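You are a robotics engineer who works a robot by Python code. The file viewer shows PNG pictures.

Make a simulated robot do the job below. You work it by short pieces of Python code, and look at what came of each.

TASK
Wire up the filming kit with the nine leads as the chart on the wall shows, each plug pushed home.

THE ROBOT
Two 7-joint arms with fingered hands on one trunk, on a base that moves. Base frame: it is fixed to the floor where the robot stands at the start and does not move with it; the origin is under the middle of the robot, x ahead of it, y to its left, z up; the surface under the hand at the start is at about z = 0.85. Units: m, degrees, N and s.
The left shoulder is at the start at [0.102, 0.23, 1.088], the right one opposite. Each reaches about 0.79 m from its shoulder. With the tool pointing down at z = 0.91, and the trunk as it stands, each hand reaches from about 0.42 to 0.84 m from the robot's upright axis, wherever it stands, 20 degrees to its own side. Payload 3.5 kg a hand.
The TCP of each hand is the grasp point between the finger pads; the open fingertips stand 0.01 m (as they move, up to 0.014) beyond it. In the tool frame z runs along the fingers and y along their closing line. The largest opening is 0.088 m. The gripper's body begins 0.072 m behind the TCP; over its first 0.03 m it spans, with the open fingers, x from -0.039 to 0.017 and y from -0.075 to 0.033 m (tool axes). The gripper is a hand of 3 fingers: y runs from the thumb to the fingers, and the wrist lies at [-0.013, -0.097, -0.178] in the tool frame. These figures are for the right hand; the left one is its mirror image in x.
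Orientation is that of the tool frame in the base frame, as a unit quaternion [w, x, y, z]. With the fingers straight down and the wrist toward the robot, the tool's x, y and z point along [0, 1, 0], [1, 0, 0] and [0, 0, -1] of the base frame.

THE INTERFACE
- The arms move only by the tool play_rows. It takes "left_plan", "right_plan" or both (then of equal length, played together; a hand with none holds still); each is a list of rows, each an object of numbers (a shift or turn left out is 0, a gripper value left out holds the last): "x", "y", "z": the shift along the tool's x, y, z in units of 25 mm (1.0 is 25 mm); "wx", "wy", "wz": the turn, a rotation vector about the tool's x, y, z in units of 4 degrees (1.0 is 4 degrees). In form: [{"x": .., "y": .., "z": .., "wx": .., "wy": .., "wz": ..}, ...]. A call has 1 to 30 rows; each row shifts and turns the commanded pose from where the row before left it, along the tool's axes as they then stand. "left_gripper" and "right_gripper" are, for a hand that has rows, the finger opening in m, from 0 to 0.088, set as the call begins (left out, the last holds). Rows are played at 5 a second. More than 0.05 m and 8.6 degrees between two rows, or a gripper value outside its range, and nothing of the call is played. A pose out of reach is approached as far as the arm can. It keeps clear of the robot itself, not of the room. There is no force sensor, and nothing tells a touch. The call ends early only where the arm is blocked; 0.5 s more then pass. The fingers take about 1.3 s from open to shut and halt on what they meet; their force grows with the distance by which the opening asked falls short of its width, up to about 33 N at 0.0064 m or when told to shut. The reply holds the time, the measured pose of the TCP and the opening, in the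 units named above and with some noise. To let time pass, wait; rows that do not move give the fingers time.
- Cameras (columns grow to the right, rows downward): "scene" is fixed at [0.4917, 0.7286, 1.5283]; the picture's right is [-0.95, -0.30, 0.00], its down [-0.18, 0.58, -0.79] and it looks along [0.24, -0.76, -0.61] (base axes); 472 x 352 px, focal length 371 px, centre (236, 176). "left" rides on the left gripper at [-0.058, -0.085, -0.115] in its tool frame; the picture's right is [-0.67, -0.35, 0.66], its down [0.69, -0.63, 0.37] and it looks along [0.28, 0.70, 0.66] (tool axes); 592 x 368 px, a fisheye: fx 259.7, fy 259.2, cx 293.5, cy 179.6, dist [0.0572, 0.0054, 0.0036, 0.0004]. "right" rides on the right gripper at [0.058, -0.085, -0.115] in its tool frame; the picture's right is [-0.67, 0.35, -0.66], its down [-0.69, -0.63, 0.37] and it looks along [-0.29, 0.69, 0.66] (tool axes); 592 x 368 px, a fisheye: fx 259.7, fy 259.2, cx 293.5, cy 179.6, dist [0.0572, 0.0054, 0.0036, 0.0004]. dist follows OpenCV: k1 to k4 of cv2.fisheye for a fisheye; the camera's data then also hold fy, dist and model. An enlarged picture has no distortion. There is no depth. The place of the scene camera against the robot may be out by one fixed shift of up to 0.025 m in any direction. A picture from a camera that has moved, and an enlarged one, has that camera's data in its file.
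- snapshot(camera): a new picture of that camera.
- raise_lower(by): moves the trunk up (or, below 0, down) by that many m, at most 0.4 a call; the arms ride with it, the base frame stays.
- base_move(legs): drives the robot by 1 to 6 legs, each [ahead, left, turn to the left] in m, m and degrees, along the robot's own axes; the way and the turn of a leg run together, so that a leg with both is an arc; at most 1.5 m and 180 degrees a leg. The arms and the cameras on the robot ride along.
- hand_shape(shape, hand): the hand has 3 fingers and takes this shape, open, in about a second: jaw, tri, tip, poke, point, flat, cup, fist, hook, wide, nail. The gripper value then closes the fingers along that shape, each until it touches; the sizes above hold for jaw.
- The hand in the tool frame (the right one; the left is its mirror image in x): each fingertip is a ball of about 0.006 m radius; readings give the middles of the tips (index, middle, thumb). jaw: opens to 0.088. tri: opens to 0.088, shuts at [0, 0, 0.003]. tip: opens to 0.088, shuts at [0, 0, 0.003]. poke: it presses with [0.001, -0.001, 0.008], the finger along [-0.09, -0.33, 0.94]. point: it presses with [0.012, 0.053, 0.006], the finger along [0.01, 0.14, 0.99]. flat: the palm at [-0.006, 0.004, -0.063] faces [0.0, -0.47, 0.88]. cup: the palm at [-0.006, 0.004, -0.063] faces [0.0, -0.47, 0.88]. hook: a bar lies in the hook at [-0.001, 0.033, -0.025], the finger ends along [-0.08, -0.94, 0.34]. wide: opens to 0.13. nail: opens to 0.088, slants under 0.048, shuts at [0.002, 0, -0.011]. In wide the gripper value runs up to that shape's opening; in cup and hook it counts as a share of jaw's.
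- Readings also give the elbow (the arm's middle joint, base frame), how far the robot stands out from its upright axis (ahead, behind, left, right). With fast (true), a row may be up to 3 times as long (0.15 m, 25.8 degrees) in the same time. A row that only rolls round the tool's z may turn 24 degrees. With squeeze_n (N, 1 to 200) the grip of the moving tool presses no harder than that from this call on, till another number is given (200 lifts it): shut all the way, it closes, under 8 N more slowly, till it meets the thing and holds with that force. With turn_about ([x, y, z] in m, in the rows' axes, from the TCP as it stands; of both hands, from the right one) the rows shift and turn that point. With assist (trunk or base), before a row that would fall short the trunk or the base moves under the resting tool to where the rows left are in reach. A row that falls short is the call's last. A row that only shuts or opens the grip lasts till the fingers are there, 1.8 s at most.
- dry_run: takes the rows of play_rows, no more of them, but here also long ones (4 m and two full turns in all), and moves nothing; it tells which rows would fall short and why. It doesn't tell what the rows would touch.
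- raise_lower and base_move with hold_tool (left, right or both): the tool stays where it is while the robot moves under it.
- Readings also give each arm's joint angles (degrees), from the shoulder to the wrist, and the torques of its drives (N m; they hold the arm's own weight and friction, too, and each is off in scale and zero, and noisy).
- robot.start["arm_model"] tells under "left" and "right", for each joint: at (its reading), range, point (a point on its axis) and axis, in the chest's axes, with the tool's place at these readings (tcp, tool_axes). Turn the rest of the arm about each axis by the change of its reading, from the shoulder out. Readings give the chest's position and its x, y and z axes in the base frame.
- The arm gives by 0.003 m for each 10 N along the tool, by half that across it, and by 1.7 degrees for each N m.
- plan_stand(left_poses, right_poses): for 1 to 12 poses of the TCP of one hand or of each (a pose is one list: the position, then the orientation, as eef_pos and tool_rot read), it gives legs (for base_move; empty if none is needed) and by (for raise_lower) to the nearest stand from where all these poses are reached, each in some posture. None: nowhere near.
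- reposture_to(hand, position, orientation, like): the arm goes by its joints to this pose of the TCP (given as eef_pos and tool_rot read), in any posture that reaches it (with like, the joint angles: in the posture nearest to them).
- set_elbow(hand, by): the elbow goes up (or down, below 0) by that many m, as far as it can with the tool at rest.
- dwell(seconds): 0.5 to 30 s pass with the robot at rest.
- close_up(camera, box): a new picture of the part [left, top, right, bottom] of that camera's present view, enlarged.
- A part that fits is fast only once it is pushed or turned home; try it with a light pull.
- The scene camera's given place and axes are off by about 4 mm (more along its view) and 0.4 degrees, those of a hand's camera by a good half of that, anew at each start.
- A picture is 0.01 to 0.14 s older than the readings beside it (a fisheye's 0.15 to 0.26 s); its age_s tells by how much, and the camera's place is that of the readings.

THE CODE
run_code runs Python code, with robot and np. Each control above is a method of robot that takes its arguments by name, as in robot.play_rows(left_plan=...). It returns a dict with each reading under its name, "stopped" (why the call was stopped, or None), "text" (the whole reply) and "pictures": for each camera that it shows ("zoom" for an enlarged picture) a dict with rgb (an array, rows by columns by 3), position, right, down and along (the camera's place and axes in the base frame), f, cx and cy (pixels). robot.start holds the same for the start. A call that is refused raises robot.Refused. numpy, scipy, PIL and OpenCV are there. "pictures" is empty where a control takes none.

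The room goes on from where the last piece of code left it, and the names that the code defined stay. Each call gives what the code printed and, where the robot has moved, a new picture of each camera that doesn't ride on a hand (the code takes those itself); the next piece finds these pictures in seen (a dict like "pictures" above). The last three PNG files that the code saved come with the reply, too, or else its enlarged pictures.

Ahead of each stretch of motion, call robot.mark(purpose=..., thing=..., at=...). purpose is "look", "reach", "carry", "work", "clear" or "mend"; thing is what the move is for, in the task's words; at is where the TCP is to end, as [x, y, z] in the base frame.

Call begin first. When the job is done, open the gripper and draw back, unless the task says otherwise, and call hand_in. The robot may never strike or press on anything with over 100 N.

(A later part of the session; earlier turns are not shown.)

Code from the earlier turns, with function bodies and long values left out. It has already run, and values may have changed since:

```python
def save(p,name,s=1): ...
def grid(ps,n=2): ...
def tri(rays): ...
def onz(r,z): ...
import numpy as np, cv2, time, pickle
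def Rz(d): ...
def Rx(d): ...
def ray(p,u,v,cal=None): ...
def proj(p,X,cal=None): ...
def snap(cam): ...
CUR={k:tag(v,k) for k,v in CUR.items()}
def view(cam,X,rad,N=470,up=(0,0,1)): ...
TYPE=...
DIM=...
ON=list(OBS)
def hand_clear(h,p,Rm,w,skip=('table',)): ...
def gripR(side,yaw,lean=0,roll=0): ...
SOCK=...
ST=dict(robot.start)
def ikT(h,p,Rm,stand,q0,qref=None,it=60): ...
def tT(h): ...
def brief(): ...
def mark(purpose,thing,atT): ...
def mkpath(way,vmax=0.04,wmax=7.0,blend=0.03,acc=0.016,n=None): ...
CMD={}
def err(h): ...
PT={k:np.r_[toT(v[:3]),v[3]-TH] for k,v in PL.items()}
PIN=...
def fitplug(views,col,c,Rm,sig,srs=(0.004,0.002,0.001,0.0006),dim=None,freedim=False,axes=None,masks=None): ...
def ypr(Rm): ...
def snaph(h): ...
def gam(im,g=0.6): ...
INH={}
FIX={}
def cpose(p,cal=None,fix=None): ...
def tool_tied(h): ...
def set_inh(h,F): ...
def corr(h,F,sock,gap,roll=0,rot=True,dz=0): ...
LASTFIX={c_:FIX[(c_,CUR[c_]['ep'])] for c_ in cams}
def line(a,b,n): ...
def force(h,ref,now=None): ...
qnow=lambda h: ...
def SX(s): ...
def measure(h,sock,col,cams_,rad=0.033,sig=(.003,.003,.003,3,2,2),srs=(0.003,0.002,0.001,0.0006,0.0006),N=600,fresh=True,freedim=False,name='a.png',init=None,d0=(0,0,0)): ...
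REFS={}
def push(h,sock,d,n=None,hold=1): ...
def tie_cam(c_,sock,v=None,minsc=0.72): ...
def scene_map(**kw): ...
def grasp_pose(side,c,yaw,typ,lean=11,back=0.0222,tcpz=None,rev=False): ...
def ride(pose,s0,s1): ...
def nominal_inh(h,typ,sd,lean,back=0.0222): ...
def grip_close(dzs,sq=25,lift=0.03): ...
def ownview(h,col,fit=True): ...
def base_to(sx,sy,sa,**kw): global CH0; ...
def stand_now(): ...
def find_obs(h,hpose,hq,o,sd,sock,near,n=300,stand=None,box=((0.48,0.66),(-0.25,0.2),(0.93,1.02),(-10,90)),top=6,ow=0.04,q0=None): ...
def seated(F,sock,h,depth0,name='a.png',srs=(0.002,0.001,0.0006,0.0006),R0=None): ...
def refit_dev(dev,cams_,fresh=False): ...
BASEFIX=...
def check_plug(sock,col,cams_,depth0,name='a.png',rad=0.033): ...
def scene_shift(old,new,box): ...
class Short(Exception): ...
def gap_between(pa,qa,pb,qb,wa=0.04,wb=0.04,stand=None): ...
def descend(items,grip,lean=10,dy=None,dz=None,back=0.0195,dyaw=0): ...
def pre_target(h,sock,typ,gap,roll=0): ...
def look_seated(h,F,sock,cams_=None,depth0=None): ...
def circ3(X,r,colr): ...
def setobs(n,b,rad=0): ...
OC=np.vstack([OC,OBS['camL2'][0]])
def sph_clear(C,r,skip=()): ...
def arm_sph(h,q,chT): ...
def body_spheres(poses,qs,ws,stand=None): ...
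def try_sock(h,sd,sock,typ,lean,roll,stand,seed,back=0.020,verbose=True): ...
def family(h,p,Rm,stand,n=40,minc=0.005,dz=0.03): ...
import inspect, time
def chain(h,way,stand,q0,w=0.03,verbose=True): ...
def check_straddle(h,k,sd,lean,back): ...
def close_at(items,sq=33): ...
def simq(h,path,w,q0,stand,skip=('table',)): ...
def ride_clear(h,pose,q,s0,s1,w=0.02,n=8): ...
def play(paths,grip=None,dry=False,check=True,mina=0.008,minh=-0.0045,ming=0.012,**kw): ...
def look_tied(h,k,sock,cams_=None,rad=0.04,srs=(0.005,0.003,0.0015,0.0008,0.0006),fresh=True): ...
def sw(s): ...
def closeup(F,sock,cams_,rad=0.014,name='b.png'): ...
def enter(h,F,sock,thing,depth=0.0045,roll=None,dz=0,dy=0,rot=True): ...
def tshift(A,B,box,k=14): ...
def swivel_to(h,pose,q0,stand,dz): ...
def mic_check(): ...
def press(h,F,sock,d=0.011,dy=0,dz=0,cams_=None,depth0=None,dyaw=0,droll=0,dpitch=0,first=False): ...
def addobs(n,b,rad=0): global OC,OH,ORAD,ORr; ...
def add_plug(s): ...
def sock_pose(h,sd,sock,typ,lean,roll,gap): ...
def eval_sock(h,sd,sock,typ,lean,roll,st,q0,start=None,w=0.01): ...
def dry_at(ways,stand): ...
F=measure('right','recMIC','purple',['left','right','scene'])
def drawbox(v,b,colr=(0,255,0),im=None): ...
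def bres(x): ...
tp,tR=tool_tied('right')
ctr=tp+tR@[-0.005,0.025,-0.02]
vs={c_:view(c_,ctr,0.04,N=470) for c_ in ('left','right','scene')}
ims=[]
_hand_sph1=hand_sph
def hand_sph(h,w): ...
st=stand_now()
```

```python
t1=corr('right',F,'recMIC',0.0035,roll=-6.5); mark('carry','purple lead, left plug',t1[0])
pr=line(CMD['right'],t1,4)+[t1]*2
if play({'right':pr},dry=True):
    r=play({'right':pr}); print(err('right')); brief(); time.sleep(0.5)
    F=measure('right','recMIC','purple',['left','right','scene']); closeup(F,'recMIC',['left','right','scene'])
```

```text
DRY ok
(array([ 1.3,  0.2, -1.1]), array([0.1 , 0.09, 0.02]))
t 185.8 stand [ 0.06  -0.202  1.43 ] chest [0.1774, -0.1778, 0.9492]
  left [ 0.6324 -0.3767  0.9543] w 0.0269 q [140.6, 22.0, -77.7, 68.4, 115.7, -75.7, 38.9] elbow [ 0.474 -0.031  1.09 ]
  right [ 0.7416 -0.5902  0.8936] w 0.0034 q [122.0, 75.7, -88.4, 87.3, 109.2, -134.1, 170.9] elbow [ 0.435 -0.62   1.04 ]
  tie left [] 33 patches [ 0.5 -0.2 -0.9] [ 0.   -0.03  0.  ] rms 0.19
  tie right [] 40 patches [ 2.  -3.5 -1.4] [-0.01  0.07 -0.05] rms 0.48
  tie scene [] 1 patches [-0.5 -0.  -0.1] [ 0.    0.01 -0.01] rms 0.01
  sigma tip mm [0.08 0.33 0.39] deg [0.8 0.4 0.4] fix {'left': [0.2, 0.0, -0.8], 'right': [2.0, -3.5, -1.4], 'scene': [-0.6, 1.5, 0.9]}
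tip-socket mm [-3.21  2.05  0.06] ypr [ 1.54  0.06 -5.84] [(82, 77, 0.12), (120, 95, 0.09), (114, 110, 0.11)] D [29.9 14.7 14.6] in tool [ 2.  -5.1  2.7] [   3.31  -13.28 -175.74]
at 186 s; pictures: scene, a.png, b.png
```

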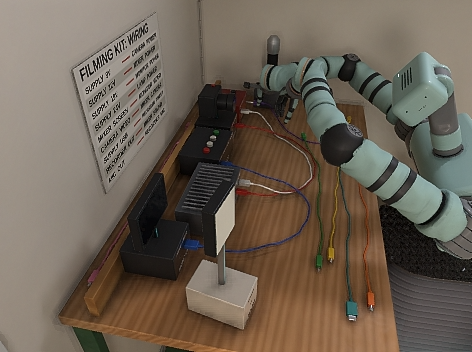

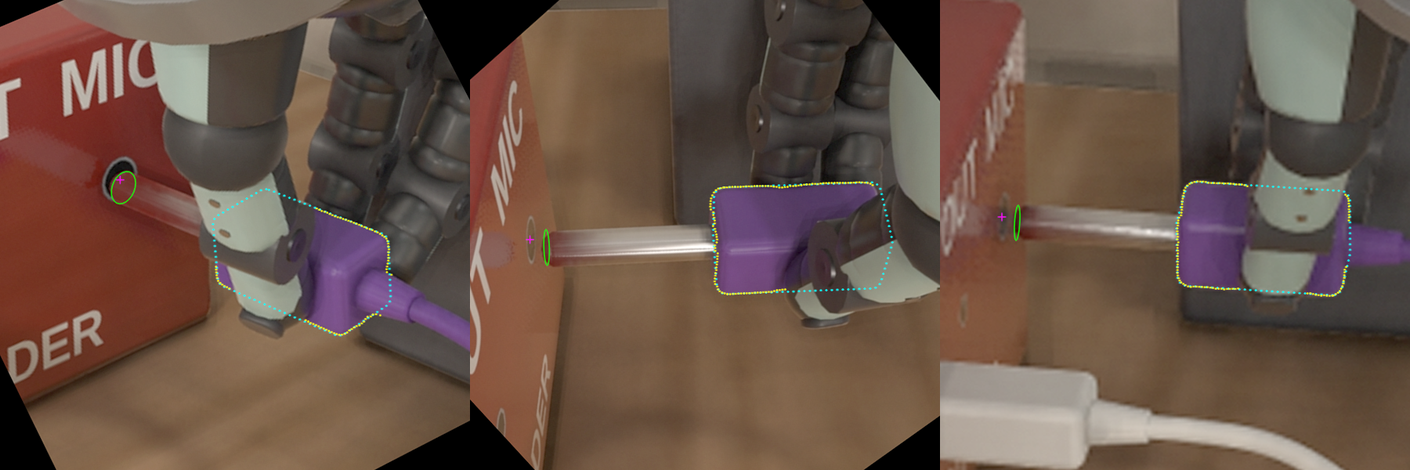

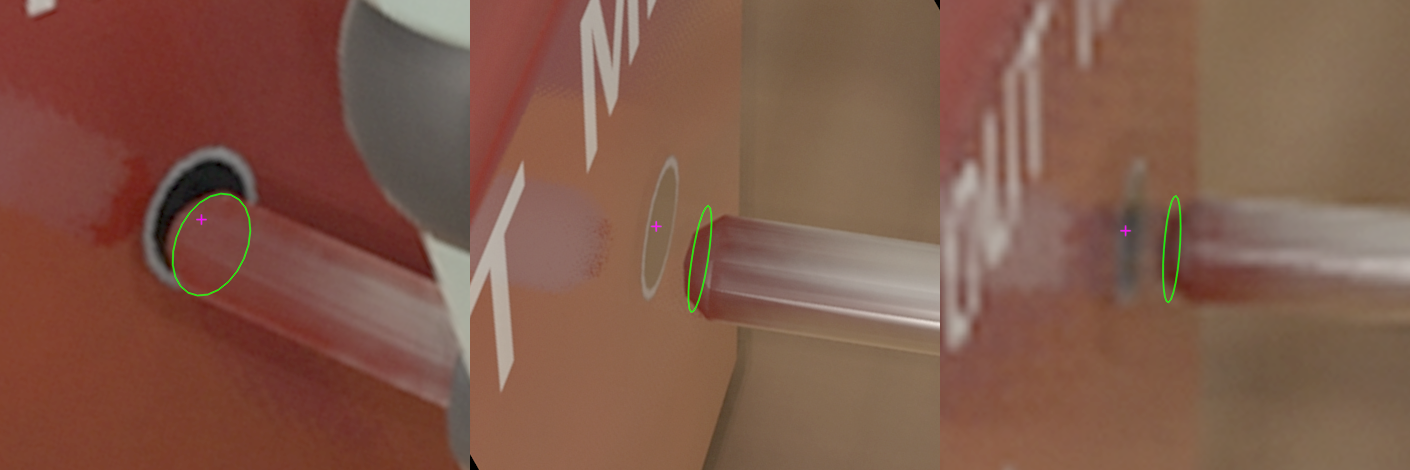

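```python
enter('right',F,'recMIC','purple lead, plug into RECORDER MIC',depth=0.006,dy=-0.0001,dz=0.0002)
F=measure('right','recMIC','purple',['left','right','scene'],d0=(-0.001,0,0)); closeup(F,'recMIC',['left','right','scene']); print(err('right'))
```

```text
force [-0.2  0.9  1.1] w 0.0027
  tie left [] 31 patches [ 1.  -0.6 -1.3] [ 0.   -0.04  0.  ] rms 0.21
  tie right [] 32 patches [ 1.7 -3.6 -3. ] [ 0.03  0.03 -0.16] rms 0.28
  tie scene [] 1 patches [-0.5 -0.1  0.1] [-0.    0.01 -0.02] rms 0.01
  sigma tip mm [0.08 0.32 0.36] deg [0.9 0.4 0.4] fix {'left': [0.9, -0.5, -1.2], 'right': [1.7, -3.6, -3.0], 'scene': [-0.5, 2.3, 1.2]}
tip-socket mm [ 5.49 -1.22 -0.64] ypr [-0.99  0.43 -4.24] [(81, 75, 0.1), (119, 95, 0.09), (114, 106, 0.11)] D [29.9 14.7 14.6] in tool [ 1.8 -4.8  3.1] [   4.34  -13.54 -174.63]
(array([ 0.9,  1.8, -1.3]), array([0.14, 0.26, 0.16]))
at 188 s; pictures: scene, a.png, b.png
```

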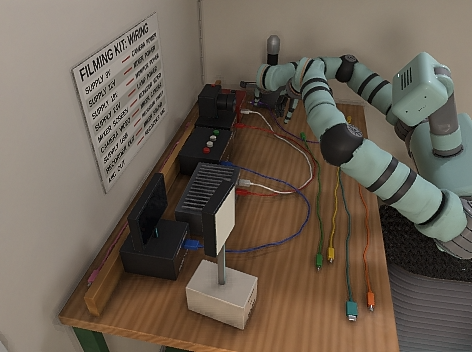

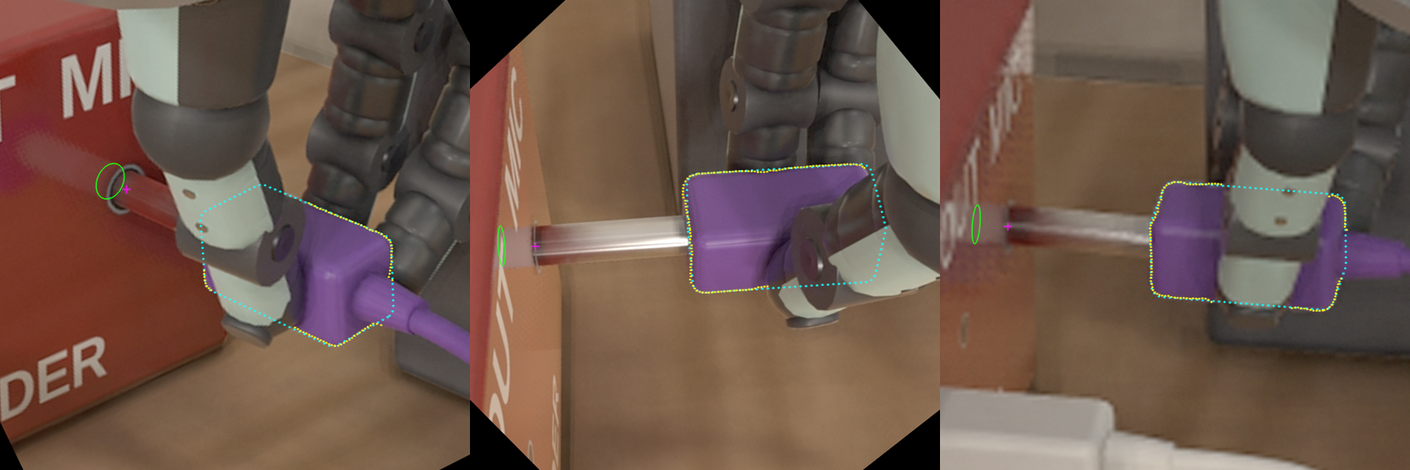

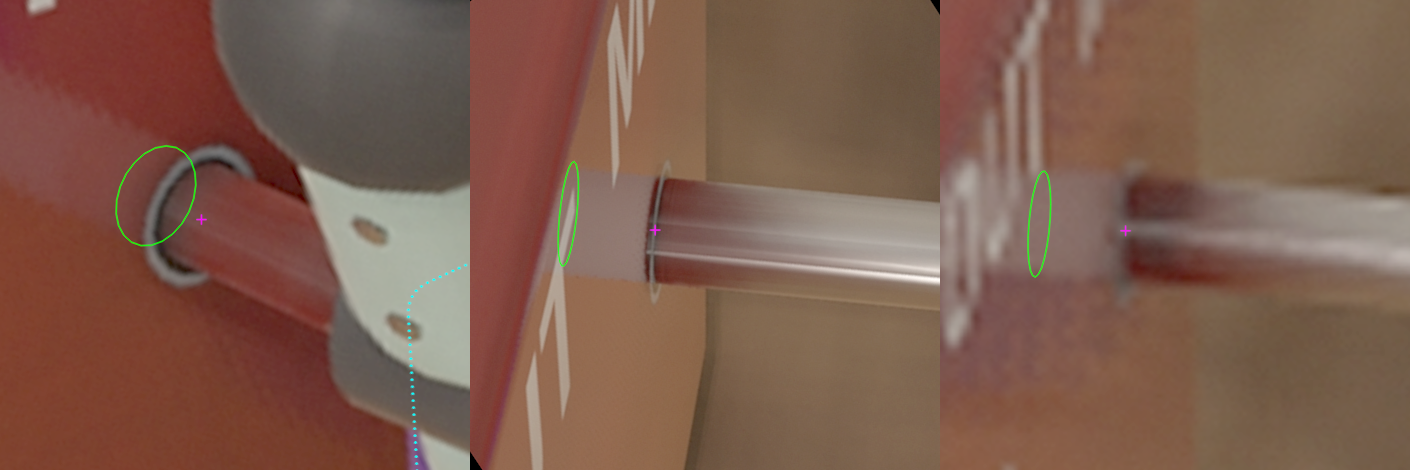

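```python
def look_seated(h,F,sock,cams_=None,depth0=None):
    cams_=cams_ or ['left','right']; col=F['col']; V={}; obs=[]; pl=PIN[TYPE[col]][2]; Rs=Rz(SOCK[sock][2])
    for c_ in cams_:
        snaph(c_) if c_!='scene' else snap(c_)
        FIX[(c_,CUR[c_]['ep'])]=LASTFIX.get(c_,BASEFIX[c_])*np.array([1,1,1,0,0,0]); v=view(c_,SX(sock)-Rs[:,0]*0.016,0.033,N=600)
        if v is None: continue
        ob=tie_cam(c_,sock,v); V[c_]=v; obs+=ob
        if ob: LASTFIX[c_]=FIX[(c_,CUR[c_]['ep'])]
    tp,tR=tool_tied(h); c=tp+tR@INH[h][0]; d1=(Rs.T@(c-SX(sock)))[0]+DIM[TYPE[col]][0]/2+pl
    G=dict(col=col,views=list(V.values()),V=V,R=F['R'],obs=obs)
    return seated(G,sock,h,min(d1-0.0012,pl-0.0004) if depth0 is None else depth0,srs=(0.003,0.002,0.001,0.0006,0.0006))
set_inh('right',F); Rs=Rz(SOCK['recMIC'][2]); a=CMD['right']; b=(a[0]+Rs@[0.0255,0.0004,0.0004],a[1])
r=play({'right':mkpath([a,b],vmax=0.004,acc=0.002)+[b]}); print('force',force('right',REFS['right']),err('right'))
LASTFIX['scene']=np.array([-0.0005,0.0012,0.0006,0,0,0])
G=look_seated('right',F,'recMIC',['left','scene'])
snaph('right'); save(gam(view('right',SX('recMIC')-[0.015,0,0],0.035,N=600)['rgb'],0.6),'b.png',1)
```

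```text
force [8.8 0.3 1.7] (array([-0.3, -1.3, -0.1]), array([-0.17, -0.11, -0.19]))
  tie left [] 25 patches [-0.7  2.5 -0.1] [ 0.02  0.04 -0.2 ] rms 0.53
  tie scene [] 1 patches [-0.7  0.  -0.3] [ 0.01  0.01 -0.02] rms 0.02
tip-socket mm [6.76 0.52 0.08] ypr [ 4.79 -0.87 -4.64] [(55, 39, 0.12), (21, 19, 0.07)] D [29.9 14.7 14.6] in tool [ 2.9 -2.   4.2] [  -1.25  -11.23 -173.81]
at 190 s; pictures: scene, a.png, b.png
```

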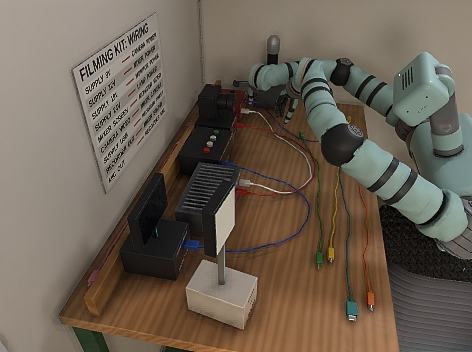

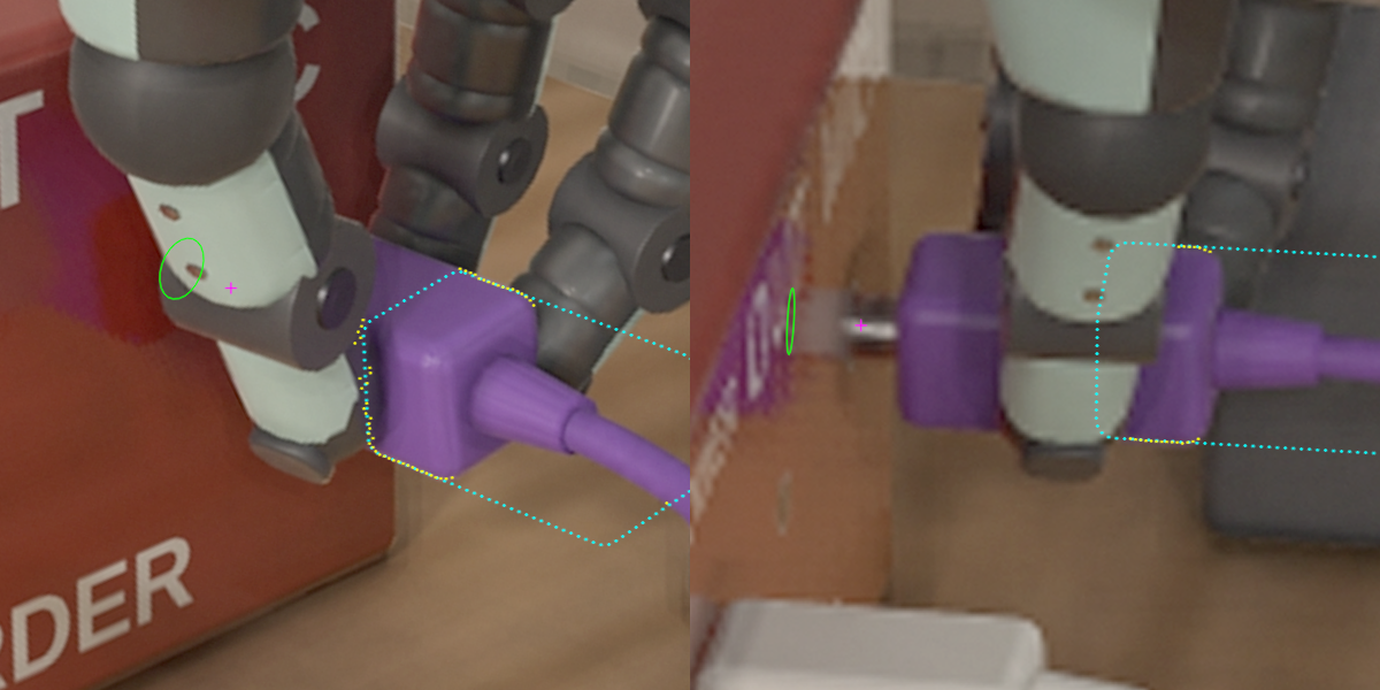

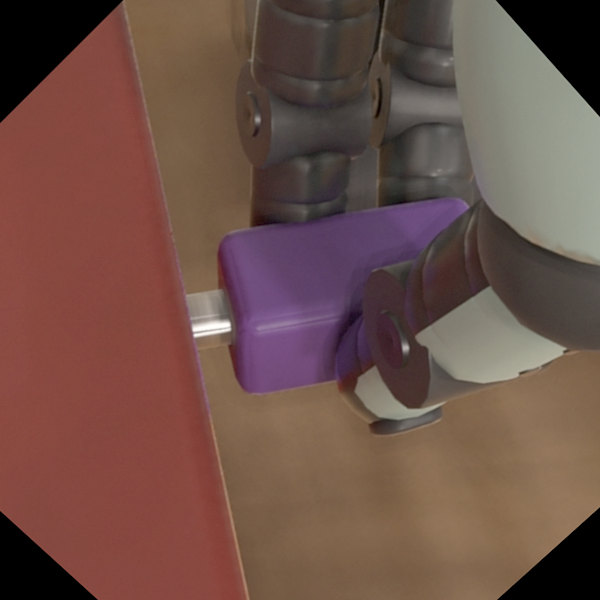

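```python
_ls=look_seated
def look_seated(h,F,sock,cams_=None,depth0=None):
    if cams_ and h not in cams_:
        snaph(h); FIX[(h,CUR[h]['ep'])]=LASTFIX[h]*np.array([1,1,1,0,0,0])
    return _ls(h,F,sock,cams_,depth0)
LASTFIX['right']=np.array([0.0018,-0.0036,-0.002,0,0,0])
G=look_seated('right',F,'recMIC',['left','scene'],depth0=0.025)
```

```text
tie left [] 25 patches [-0.7  2.5 -0.1] [ 0.02  0.04 -0.2 ] rms 0.53
  NOT TIED scene
tip-socket mm [26.21  1.97  0.84] ypr [ 4.87 -1.44 -2.61] [(79, 71, 0.12), (115, 99, 0.13)] D [29.9 14.7 14.6] in tool [-0.6 -5.   2.8] [  -1.65  -10.9  -171.24]
at 190 s; pictures: a.png
```

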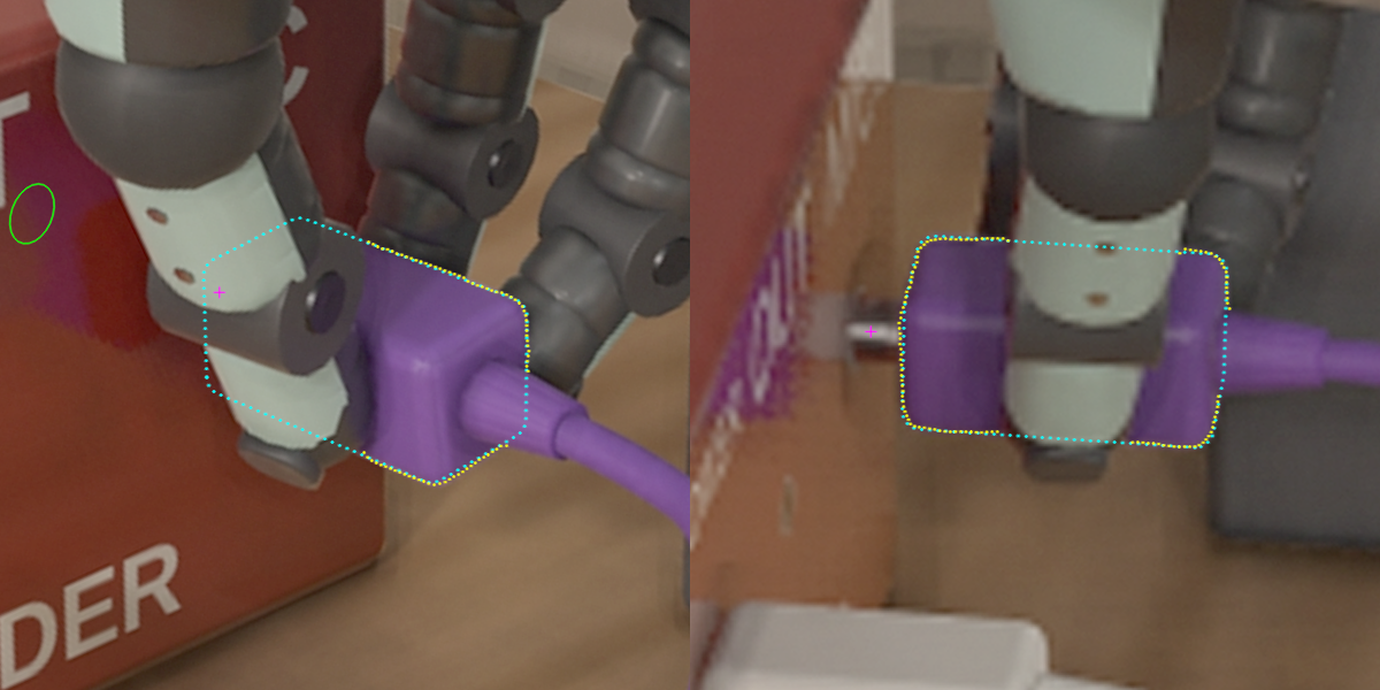

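```python
BF=dict(BASEFIX); BASEFIX['left']=np.array([0.0008,-0.0003,-0.0011,0,0,0]); print(SOCK['recMIC'])
refit_dev('rec',['left','scene'],fresh=True); BASEFIX.update(BF); print(SOCK['recMIC'])
LASTFIX['left']=np.array([0.0008,-0.0003,-0.0011,0,0,0])
G=look_seated('right',F,'recMIC',['left','scene'],depth0=0.025)
F2,img=ownview('right','purple'); save(img,'b.png',1); print(ypr(F2['R']))
```

```text
(np.float64(0.7955668073373222), np.float64(-0.5908185520571833), np.float64(-1.124701767397009))
  tie left [] 23 patches [-1.2  2.1  0. ] [-0.01  0.08 -0.05] rms 0.32
  tie left [] 25 patches [-0.5  2.3 -0.2] [ 0.01  0.03 -0.2 ] rms 0.53
  tie scene [] 1 patches [-0.5 -0.  -0.1] [ 0.    0.01 -0.01] rms 0.01
  NOT TIED scene
rec shift mm [ 0.7 -2. ] turn 1.19 +- 0.23 rms 0.37
(np.float64(0.7978317727221222), np.float64(-0.5928260854000817), np.float64(0.06455399278328167))
  tie left [] 25 patches [ 0.8 -0.9 -1. ] [ 0.01 -0.05 -0.02] rms 0.25
  NOT TIED scene
tip-socket mm [24.17  0.42 -0.57] ypr [ 0.87  1.18 -6.26] [(81, 79, 0.06), (74, 39, 0.26)] D [29.9 14.7 14.6] in tool [-0.4 -4.   2.3] [   0.66  -14.01 -175.39]
right [(110, 92, 0.1)] in tool [-2.3 -4.4  3.6] [   4.22  -17.39 -176.28] 0.0028
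[-3.05  3.87 -6.36]
at 190 s; pictures: a.png, b.png
```

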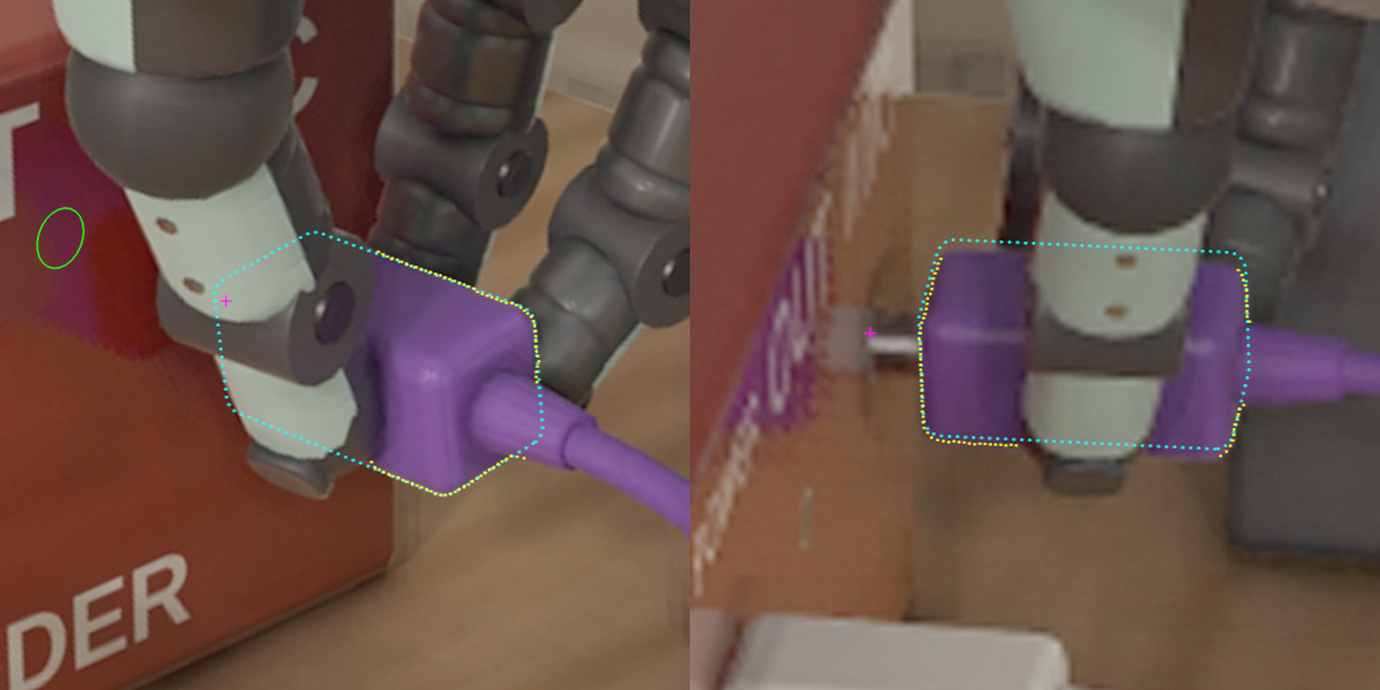

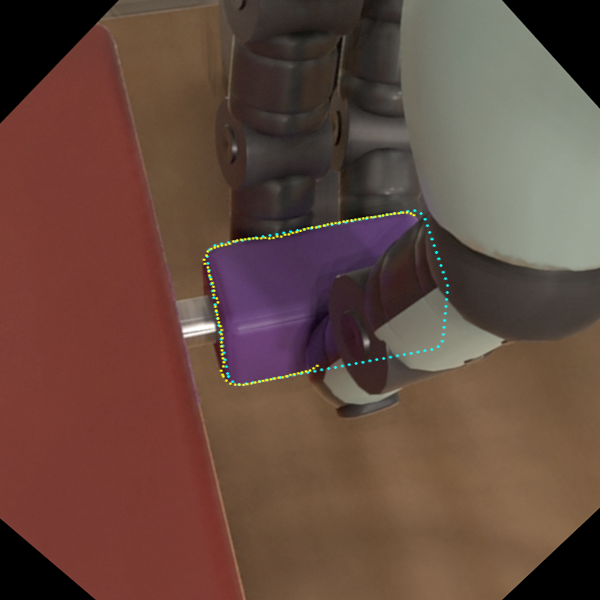

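```python
INH['right']=(np.array([-0.0008,-0.0045,0.003]),INH['right'][1]); Rs=Rz(SOCK['recMIC'][2]); a=CMD['right']; b=(a[0]+Rs@[0.0085,0.0,0.0],a[1])
r=play({'right':line(a,b,3)+[b]},squeeze_n=200,minh=-0.008); print('force',force('right',REFS['right']),err('right'),ST['right_width'])
G=look_seated('right',F,'recMIC',['left','scene'],depth0=0.028)
save(gam(view('right',SX('recMIC')-[0.015,0,0],0.035,N=600)['rgb'],0.6),'b.png',1)
```

```text
force [16.7  0.4  1.9] (array([-4.7, -0.9,  0.3]), array([-0.16,  0.  , -0.2 ])) 0.002
  tie left [] 24 patches [ 1.5 -0.5 -1. ] [-0.06 -0.02  0.01] rms 0.24
  NOT TIED scene
tip-socket mm [29.21 -0.55 -2.09] ypr [-1.38  3.52 -5.89] [(83, 78, 0.14), (86, 45, 0.29)] D [29.9 14.7 14.6] in tool [-2.5 -4.4  3.1] [   2.49  -16.59 -175.38]
at 191 s; pictures: scene, a.png, b.png
```

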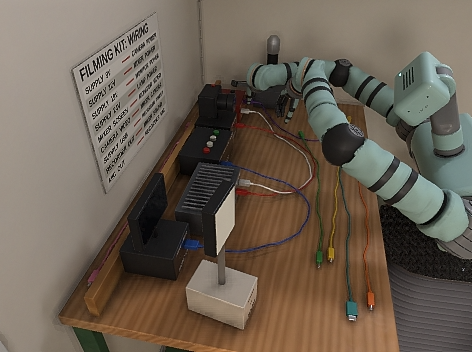

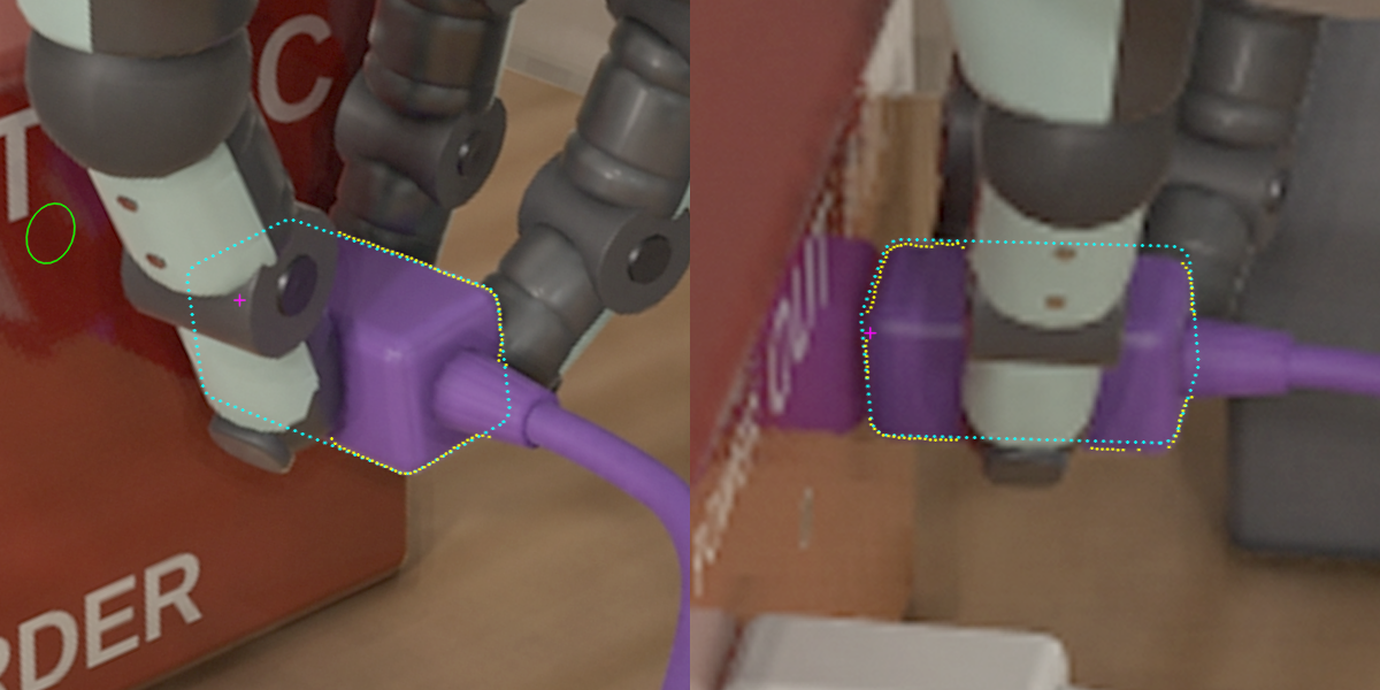

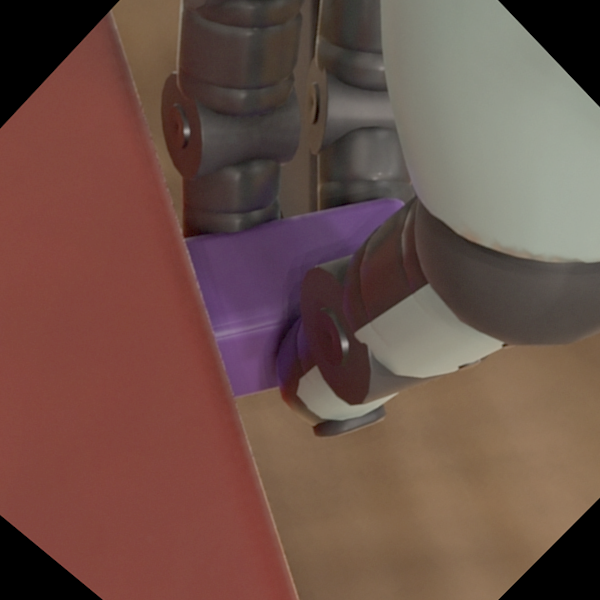

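```python
push('right','recMIC',-0.0088,n=3)
G=look_seated('right',F,'recMIC',['left','scene'],depth0=0.0295)
```

```text
force [-3.3  3.7  1.3] err [ 1.8 -0.3 -1.7]
  tie left [] 26 patches [ 1.3  0.4 -1.3] [ 0.01 -0.04  0.02] rms 0.27
  NOT TIED scene
tip-socket mm [29.19 -0.49 -1.63] ypr [-1.2   2.86 -5.79] [(79, 77, 0.06), (80, 35, 0.35)] D [29.9 14.7 14.6] in tool [ 1.2 -4.8  1.3] [   2.59  -16.19 -175.4 ]
at 192 s; pictures: scene, a.png
```

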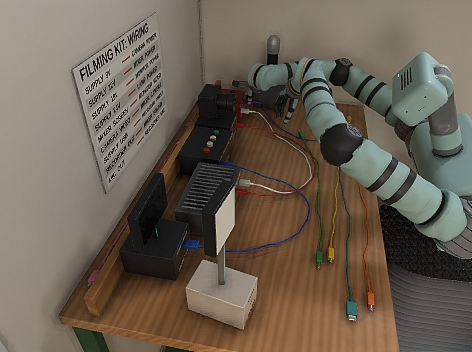

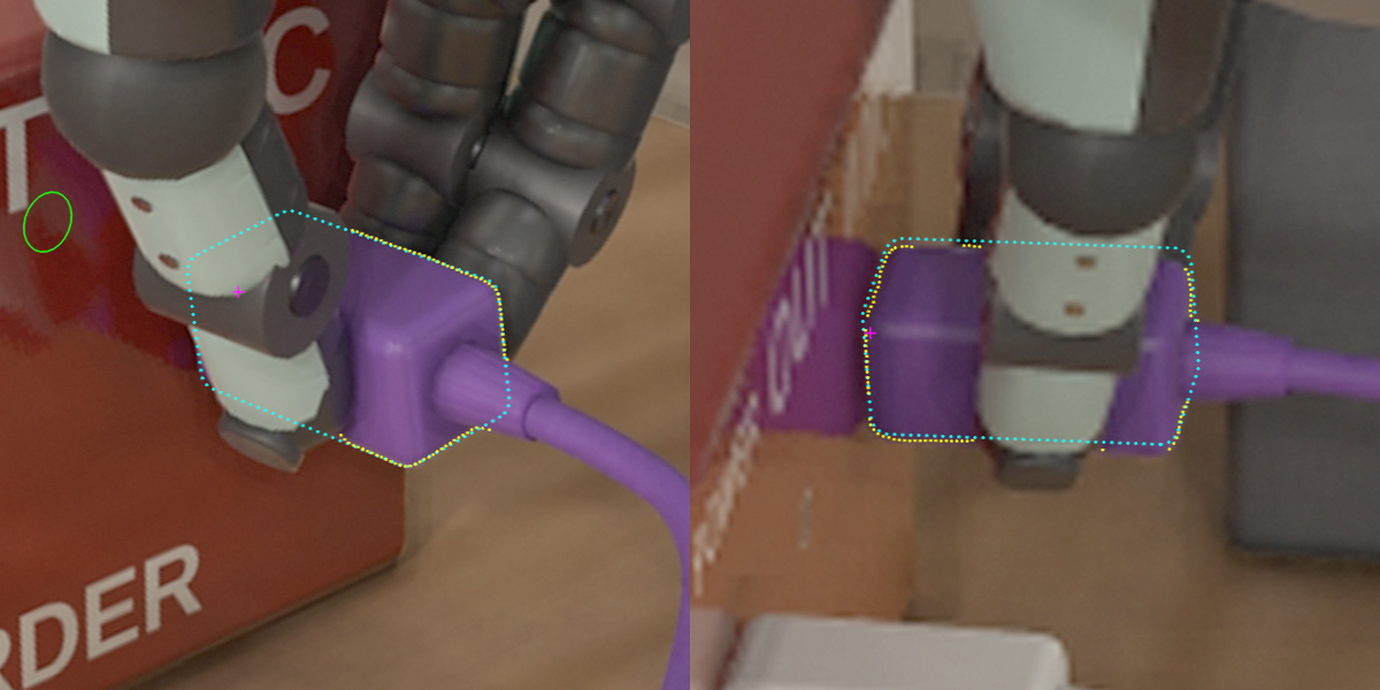

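```python
a=CMD['right']; b=(a[0]+[0.0015,0.0018,0],a[1]); end=(np.array([0.705,-0.535,0.975]),gripR('L',42,8)); st=stand_now()
pr=[b]*4+mkpath([b,(b[0]+[-0.002,0.004,0.035],b[1]),(np.array([0.755,-0.572,0.96]),gripR('L',10,10,-3)),end],vmax=0.028,acc=0.008,blend=0.02)
lp=(np.array([0.60,-0.21,0.985]),gripR('L',35,10)); pl=mkpath([CMD['left'],lp],vmax=0.03,acc=0.008)
print(simq('right',pr,0.022,qnow('right'),st)[1:]); mark('clear','purple lead, plug in RECORDER MIC',end[0])
r=play({'right':pr,'left':pl},{'right':0.022},minh=-0.006); mic_check()
BASEFIX['right']=np.array([0.001,-0.002,-0.002,0,0,0]); refit_dev('rec',['left','scene','right'],fresh=True); BASEFIX.update(BF)
G=check_plug('recMIC','purple',['left','scene'],0.0295); add_plug('recMIC')
save(scene_map(),'b.png',1)
```

```text
((0.0045, 'micB', 15, 0), (0.0385, 'wallR', 6, 14), np.float64(0.00015162022186910045), np.float64(8.168611352266105), array([ 0.3984, -0.6515,  1.0495]))
mic head shift px (np.float64(-0.88), np.float64(-0.14), 0.88)
  tie left [] 40 patches [ 2.1  0.4 -1.2] [ 0.11  0.01 -0.01] rms 0.21
  tie left [] 35 patches [ 1.1  0.7 -0.9] [0.1  0.01 0.06] rms 0.15
  tie scene [] 5 patches [-0.4  0.7  0.7] [-0.   -0.   -0.01] rms 0.3
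  tie scene [] 1 patches [-0.3 -0.2  0.2] [-0.01  0.   -0.01] rms 0.01
  tie right [] 33 patches [ 5.4 -1.3  0.5] [-0.06 -0.13 -0.29] rms 0.39
  tie right [] 46 patches [ 5.9 -1.1 -1.5] [-0.13 -0.38 -0.62] rms 0.27
rec shift mm [-0.4 -0.7] turn 0.22 +- 0.16 rms 0.56
  tie left [] 35 patches [ 0.4 -0.1 -1.1] [0.08 0.02 0.11] rms 0.18
  tie scene [] 2 patches [-0.3 -0.2  0.2] [-0.01  0.   -0.01] rms 0.17
tip-socket mm [29.67 -1.47 -0.81] ypr [-2.96  1.67 -5.35] [(170, 151, 0.08), (175, 125, 0.18)] D [29.9 14.7 14.6] in tool [ 4.3 86.7 86.5] [ 44.56  -7.74 169.22]
at 196 s; pictures: scene, a.png, b.png
```

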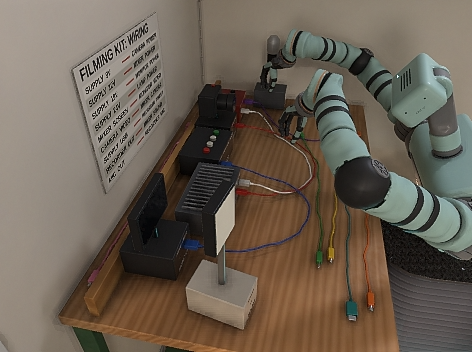

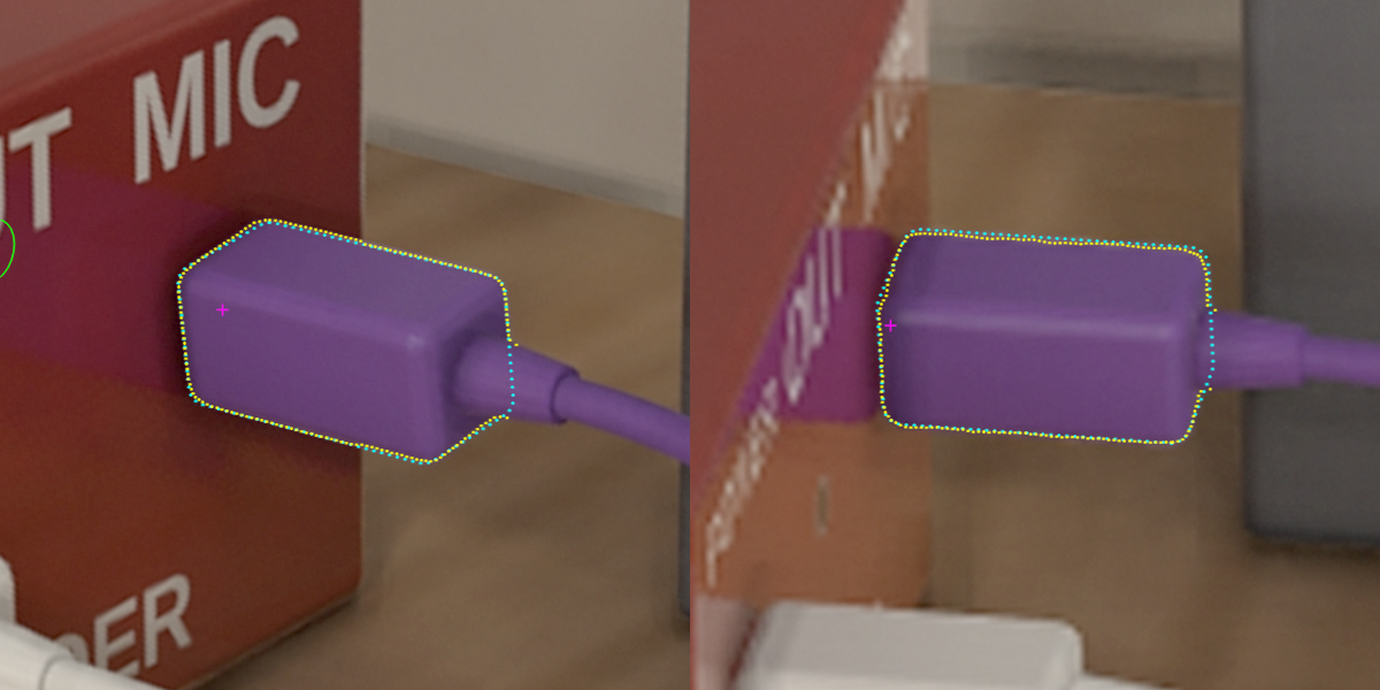

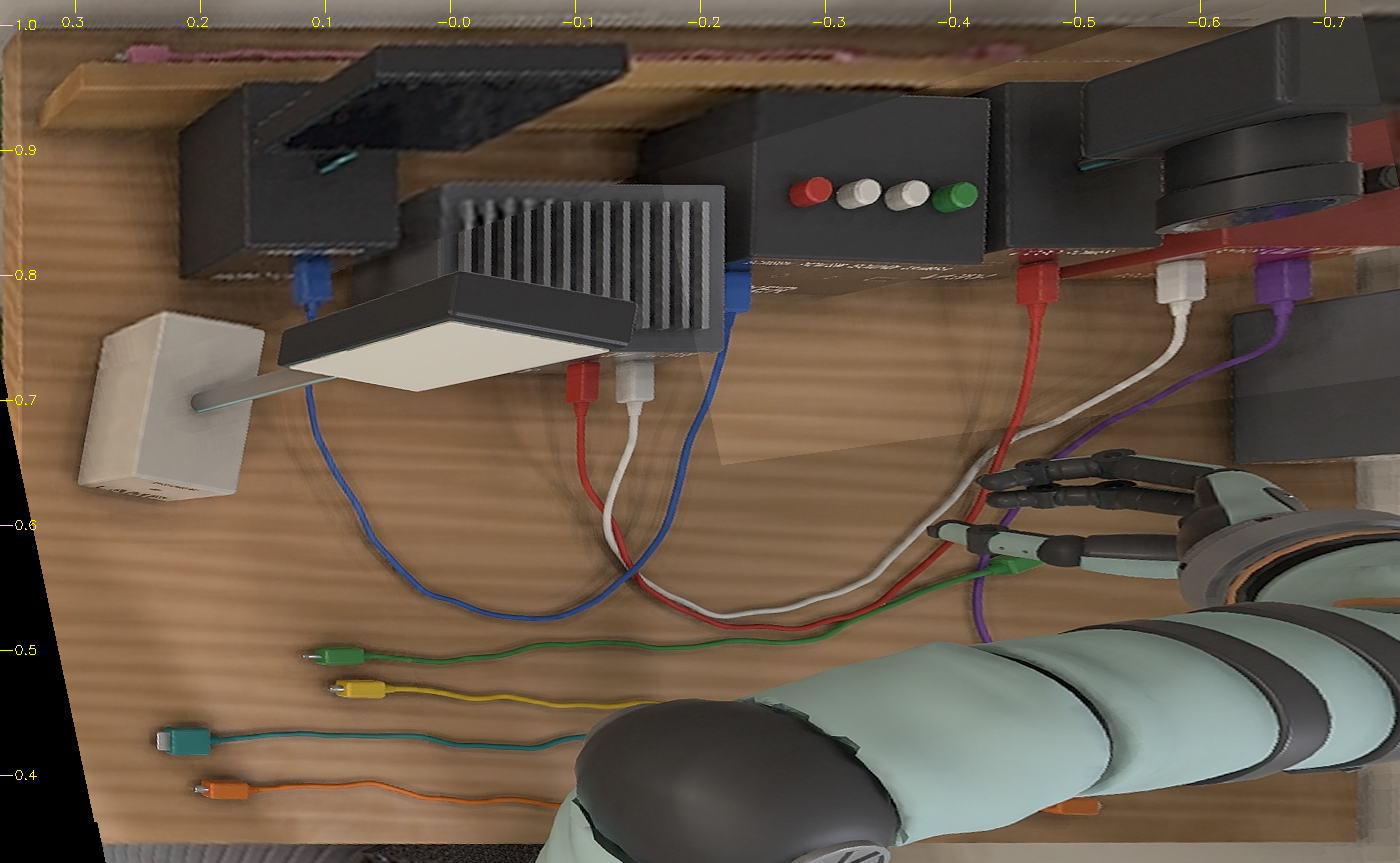

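```python
v=view('left',[0.48,-0.5,0.857],0.09,N=600); save(gam(v['rgb'],0.7),'a.png',1.2); vtmp=v
```

```text
at 196 s; pictures: a.png
```

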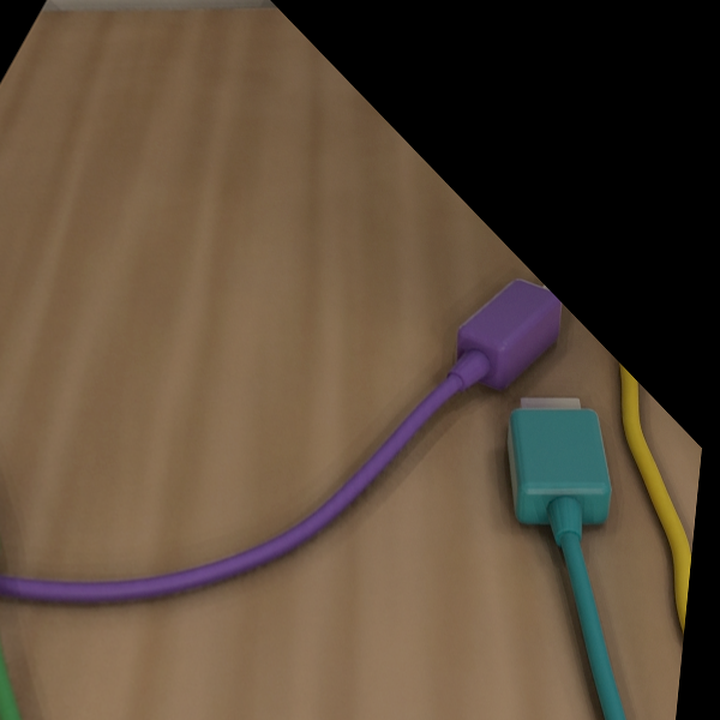

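```python
X=onz(ray(vtmp,510/1.2,333/1.2),0.857); Fp=fitplug([vtmp],'purple',X,Rz(-120),[.006,.006,1e-5,.01,.01,15],srs=(0.005,0.003,0.0015,0.0008)); print(Fp['c'],ypr(Fp['R']),Fp['info'])
PT['purpleR']=np.r_[Fp['c'],ypr(Fp['R'])[0]]; s0=stand_now()
g=grasp_pose('R',PT['purpleR'],PT['purpleR'][3],'j6',9,0.0195); hv=(g[0]+[0,0,0.058],g[1]); print(g[0]+g[1]@[-0.013,-0.097,-0.178])
for st in [(-0.03,-0.05,-12),(-0.06,-0.06,-15),(-0.08,-0.1,-20),(-0.1,-0.12,-25),(-0.05,-0.02,-20),(-0.03,-0.05,-25)]:
    a=ride(CMD['right'],s0,st); b=ride(CMD['left'],s0,st); print(st,a[0].round(2),b[0].round(2),ride_clear('right',CMD['right'],qnow('right'),s0,st),ride_clear('left',CMD['left'],qnow('left'),s0,st))
    o=simq('right',mkpath([a,hv,g]),0.03,qnow('right'),st); print('  ',o[1:3],round(o[3],4),round(o[4]),np.degrees(o[0]).round(0),o[5].round(2),dry_at({'right':[hv,g]},st))
```

```text
[ 0.4414 -0.5108  0.857 ] [-126.45    0.      0.  ] [(60, 53, 0.11)]
[ 0.3752 -0.437   1.0401]
(-0.03, -0.05, -12) [ 0.52 -0.52  0.98] [ 0.49 -0.18  0.98] ((0.0643, 'micH', 15), (0.0388, 'wallR', 6)) ((0.1237, 'table', 0), (0.1033, 'table', 1))
   ((0.1504, 'micB', 1, 0), (0.0983, 'wallR', 6, 7)) 0.0002 23 [ 108.   97.  -70.  121.  104. -108.  106.] [ 0.13 -0.59  1.02] ok
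(-0.06, -0.06, -15) [ 0.46 -0.56  0.98] [ 0.45 -0.22  0.98] ((0.0618, 'micH', 15), (0.0388, 'wallR', 6)) ((0.1237, 'table', 0), (0.1033, 'table', 1))
   ((0.1337, 'wallR', 15, 0), (0.0935, 'wallR', 6, 8)) 0.0001 31 [ 109.   85.  -69.  113.  103. -112.  108.] [ 0.14 -0.6   1.01] ok
(-0.08, -0.1, -20) [ 0.4  -0.65  0.98] [ 0.42 -0.3   0.98] ((0.0499, 'wallR', 15), (0.0345, 'wallR', 6)) ((0.1237, 'table', 0), (0.1033, 'table', 1))
   ((0.0536, 'wallR', 15, 0), (0.0491, 'wallR', 6, 0)) 0.0001 38 [ 114.   68.  -71.  106.  104. -117.  114.] [ 0.15 -0.62  1.01] ok
(-0.1, -0.12, -25) [ 0.33 -0.7   0.98] [ 0.38 -0.37  0.99] ((-0.0092, 'wallR', 15), (0.0125, 'wallR', 6)) ((0.1237, 'table', 0), (0.1033, 'table', 1))
   ((-0.0043, 'wallR', 15, 0), (0.0183, 'wallR', 6, 0)) 0.0001 41 [ 117.   54.  -71.   95.  102. -118.  113.] [ 0.15 -0.61  1.  ] ['right hand would fall short: row 7, 8 (row 7: the arm would meet the other arm; short by 0.012 m and 1.0 degrees; the last pose is in reach with the trunk moved by -0.05 m; with assist the robot looks for a place from which the ro']
(-0.05, -0.02, -20) [ 0.43 -0.57  0.98] [ 0.45 -0.22  0.98] ((0.0608, 'micH', 15), (0.0388, 'wallR', 6)) ((0.1237, 'table', 0), (0.1033, 'table', 1))
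   ((0.1301, 'wallR', 15, 0), (0.1231, 'wallR', 6, 8)) 0.0001 37 [ 108.   81.  -67.  107.  100. -108.   99.] [ 0.12 -0.57  1.01] ok
(-0.03, -0.05, -25) [ 0.4  -0.63  0.98] [ 0.45 -0.3   0.99] ((0.0503, 'micH', 15), (0.0388, 'wallR', 6)) ((0.1237, 'table', 0), (0.0991, 'table', 1))
   ((0.063, 'wallR', 15, 0), (0.0876, 'wallR', 6, 0)) 0.0001 34 [ 112.   72.  -68.  110.  102. -113.  107.] [ 0.14 -0.59  1.01] ok
at 196 s; pictures: scene
```

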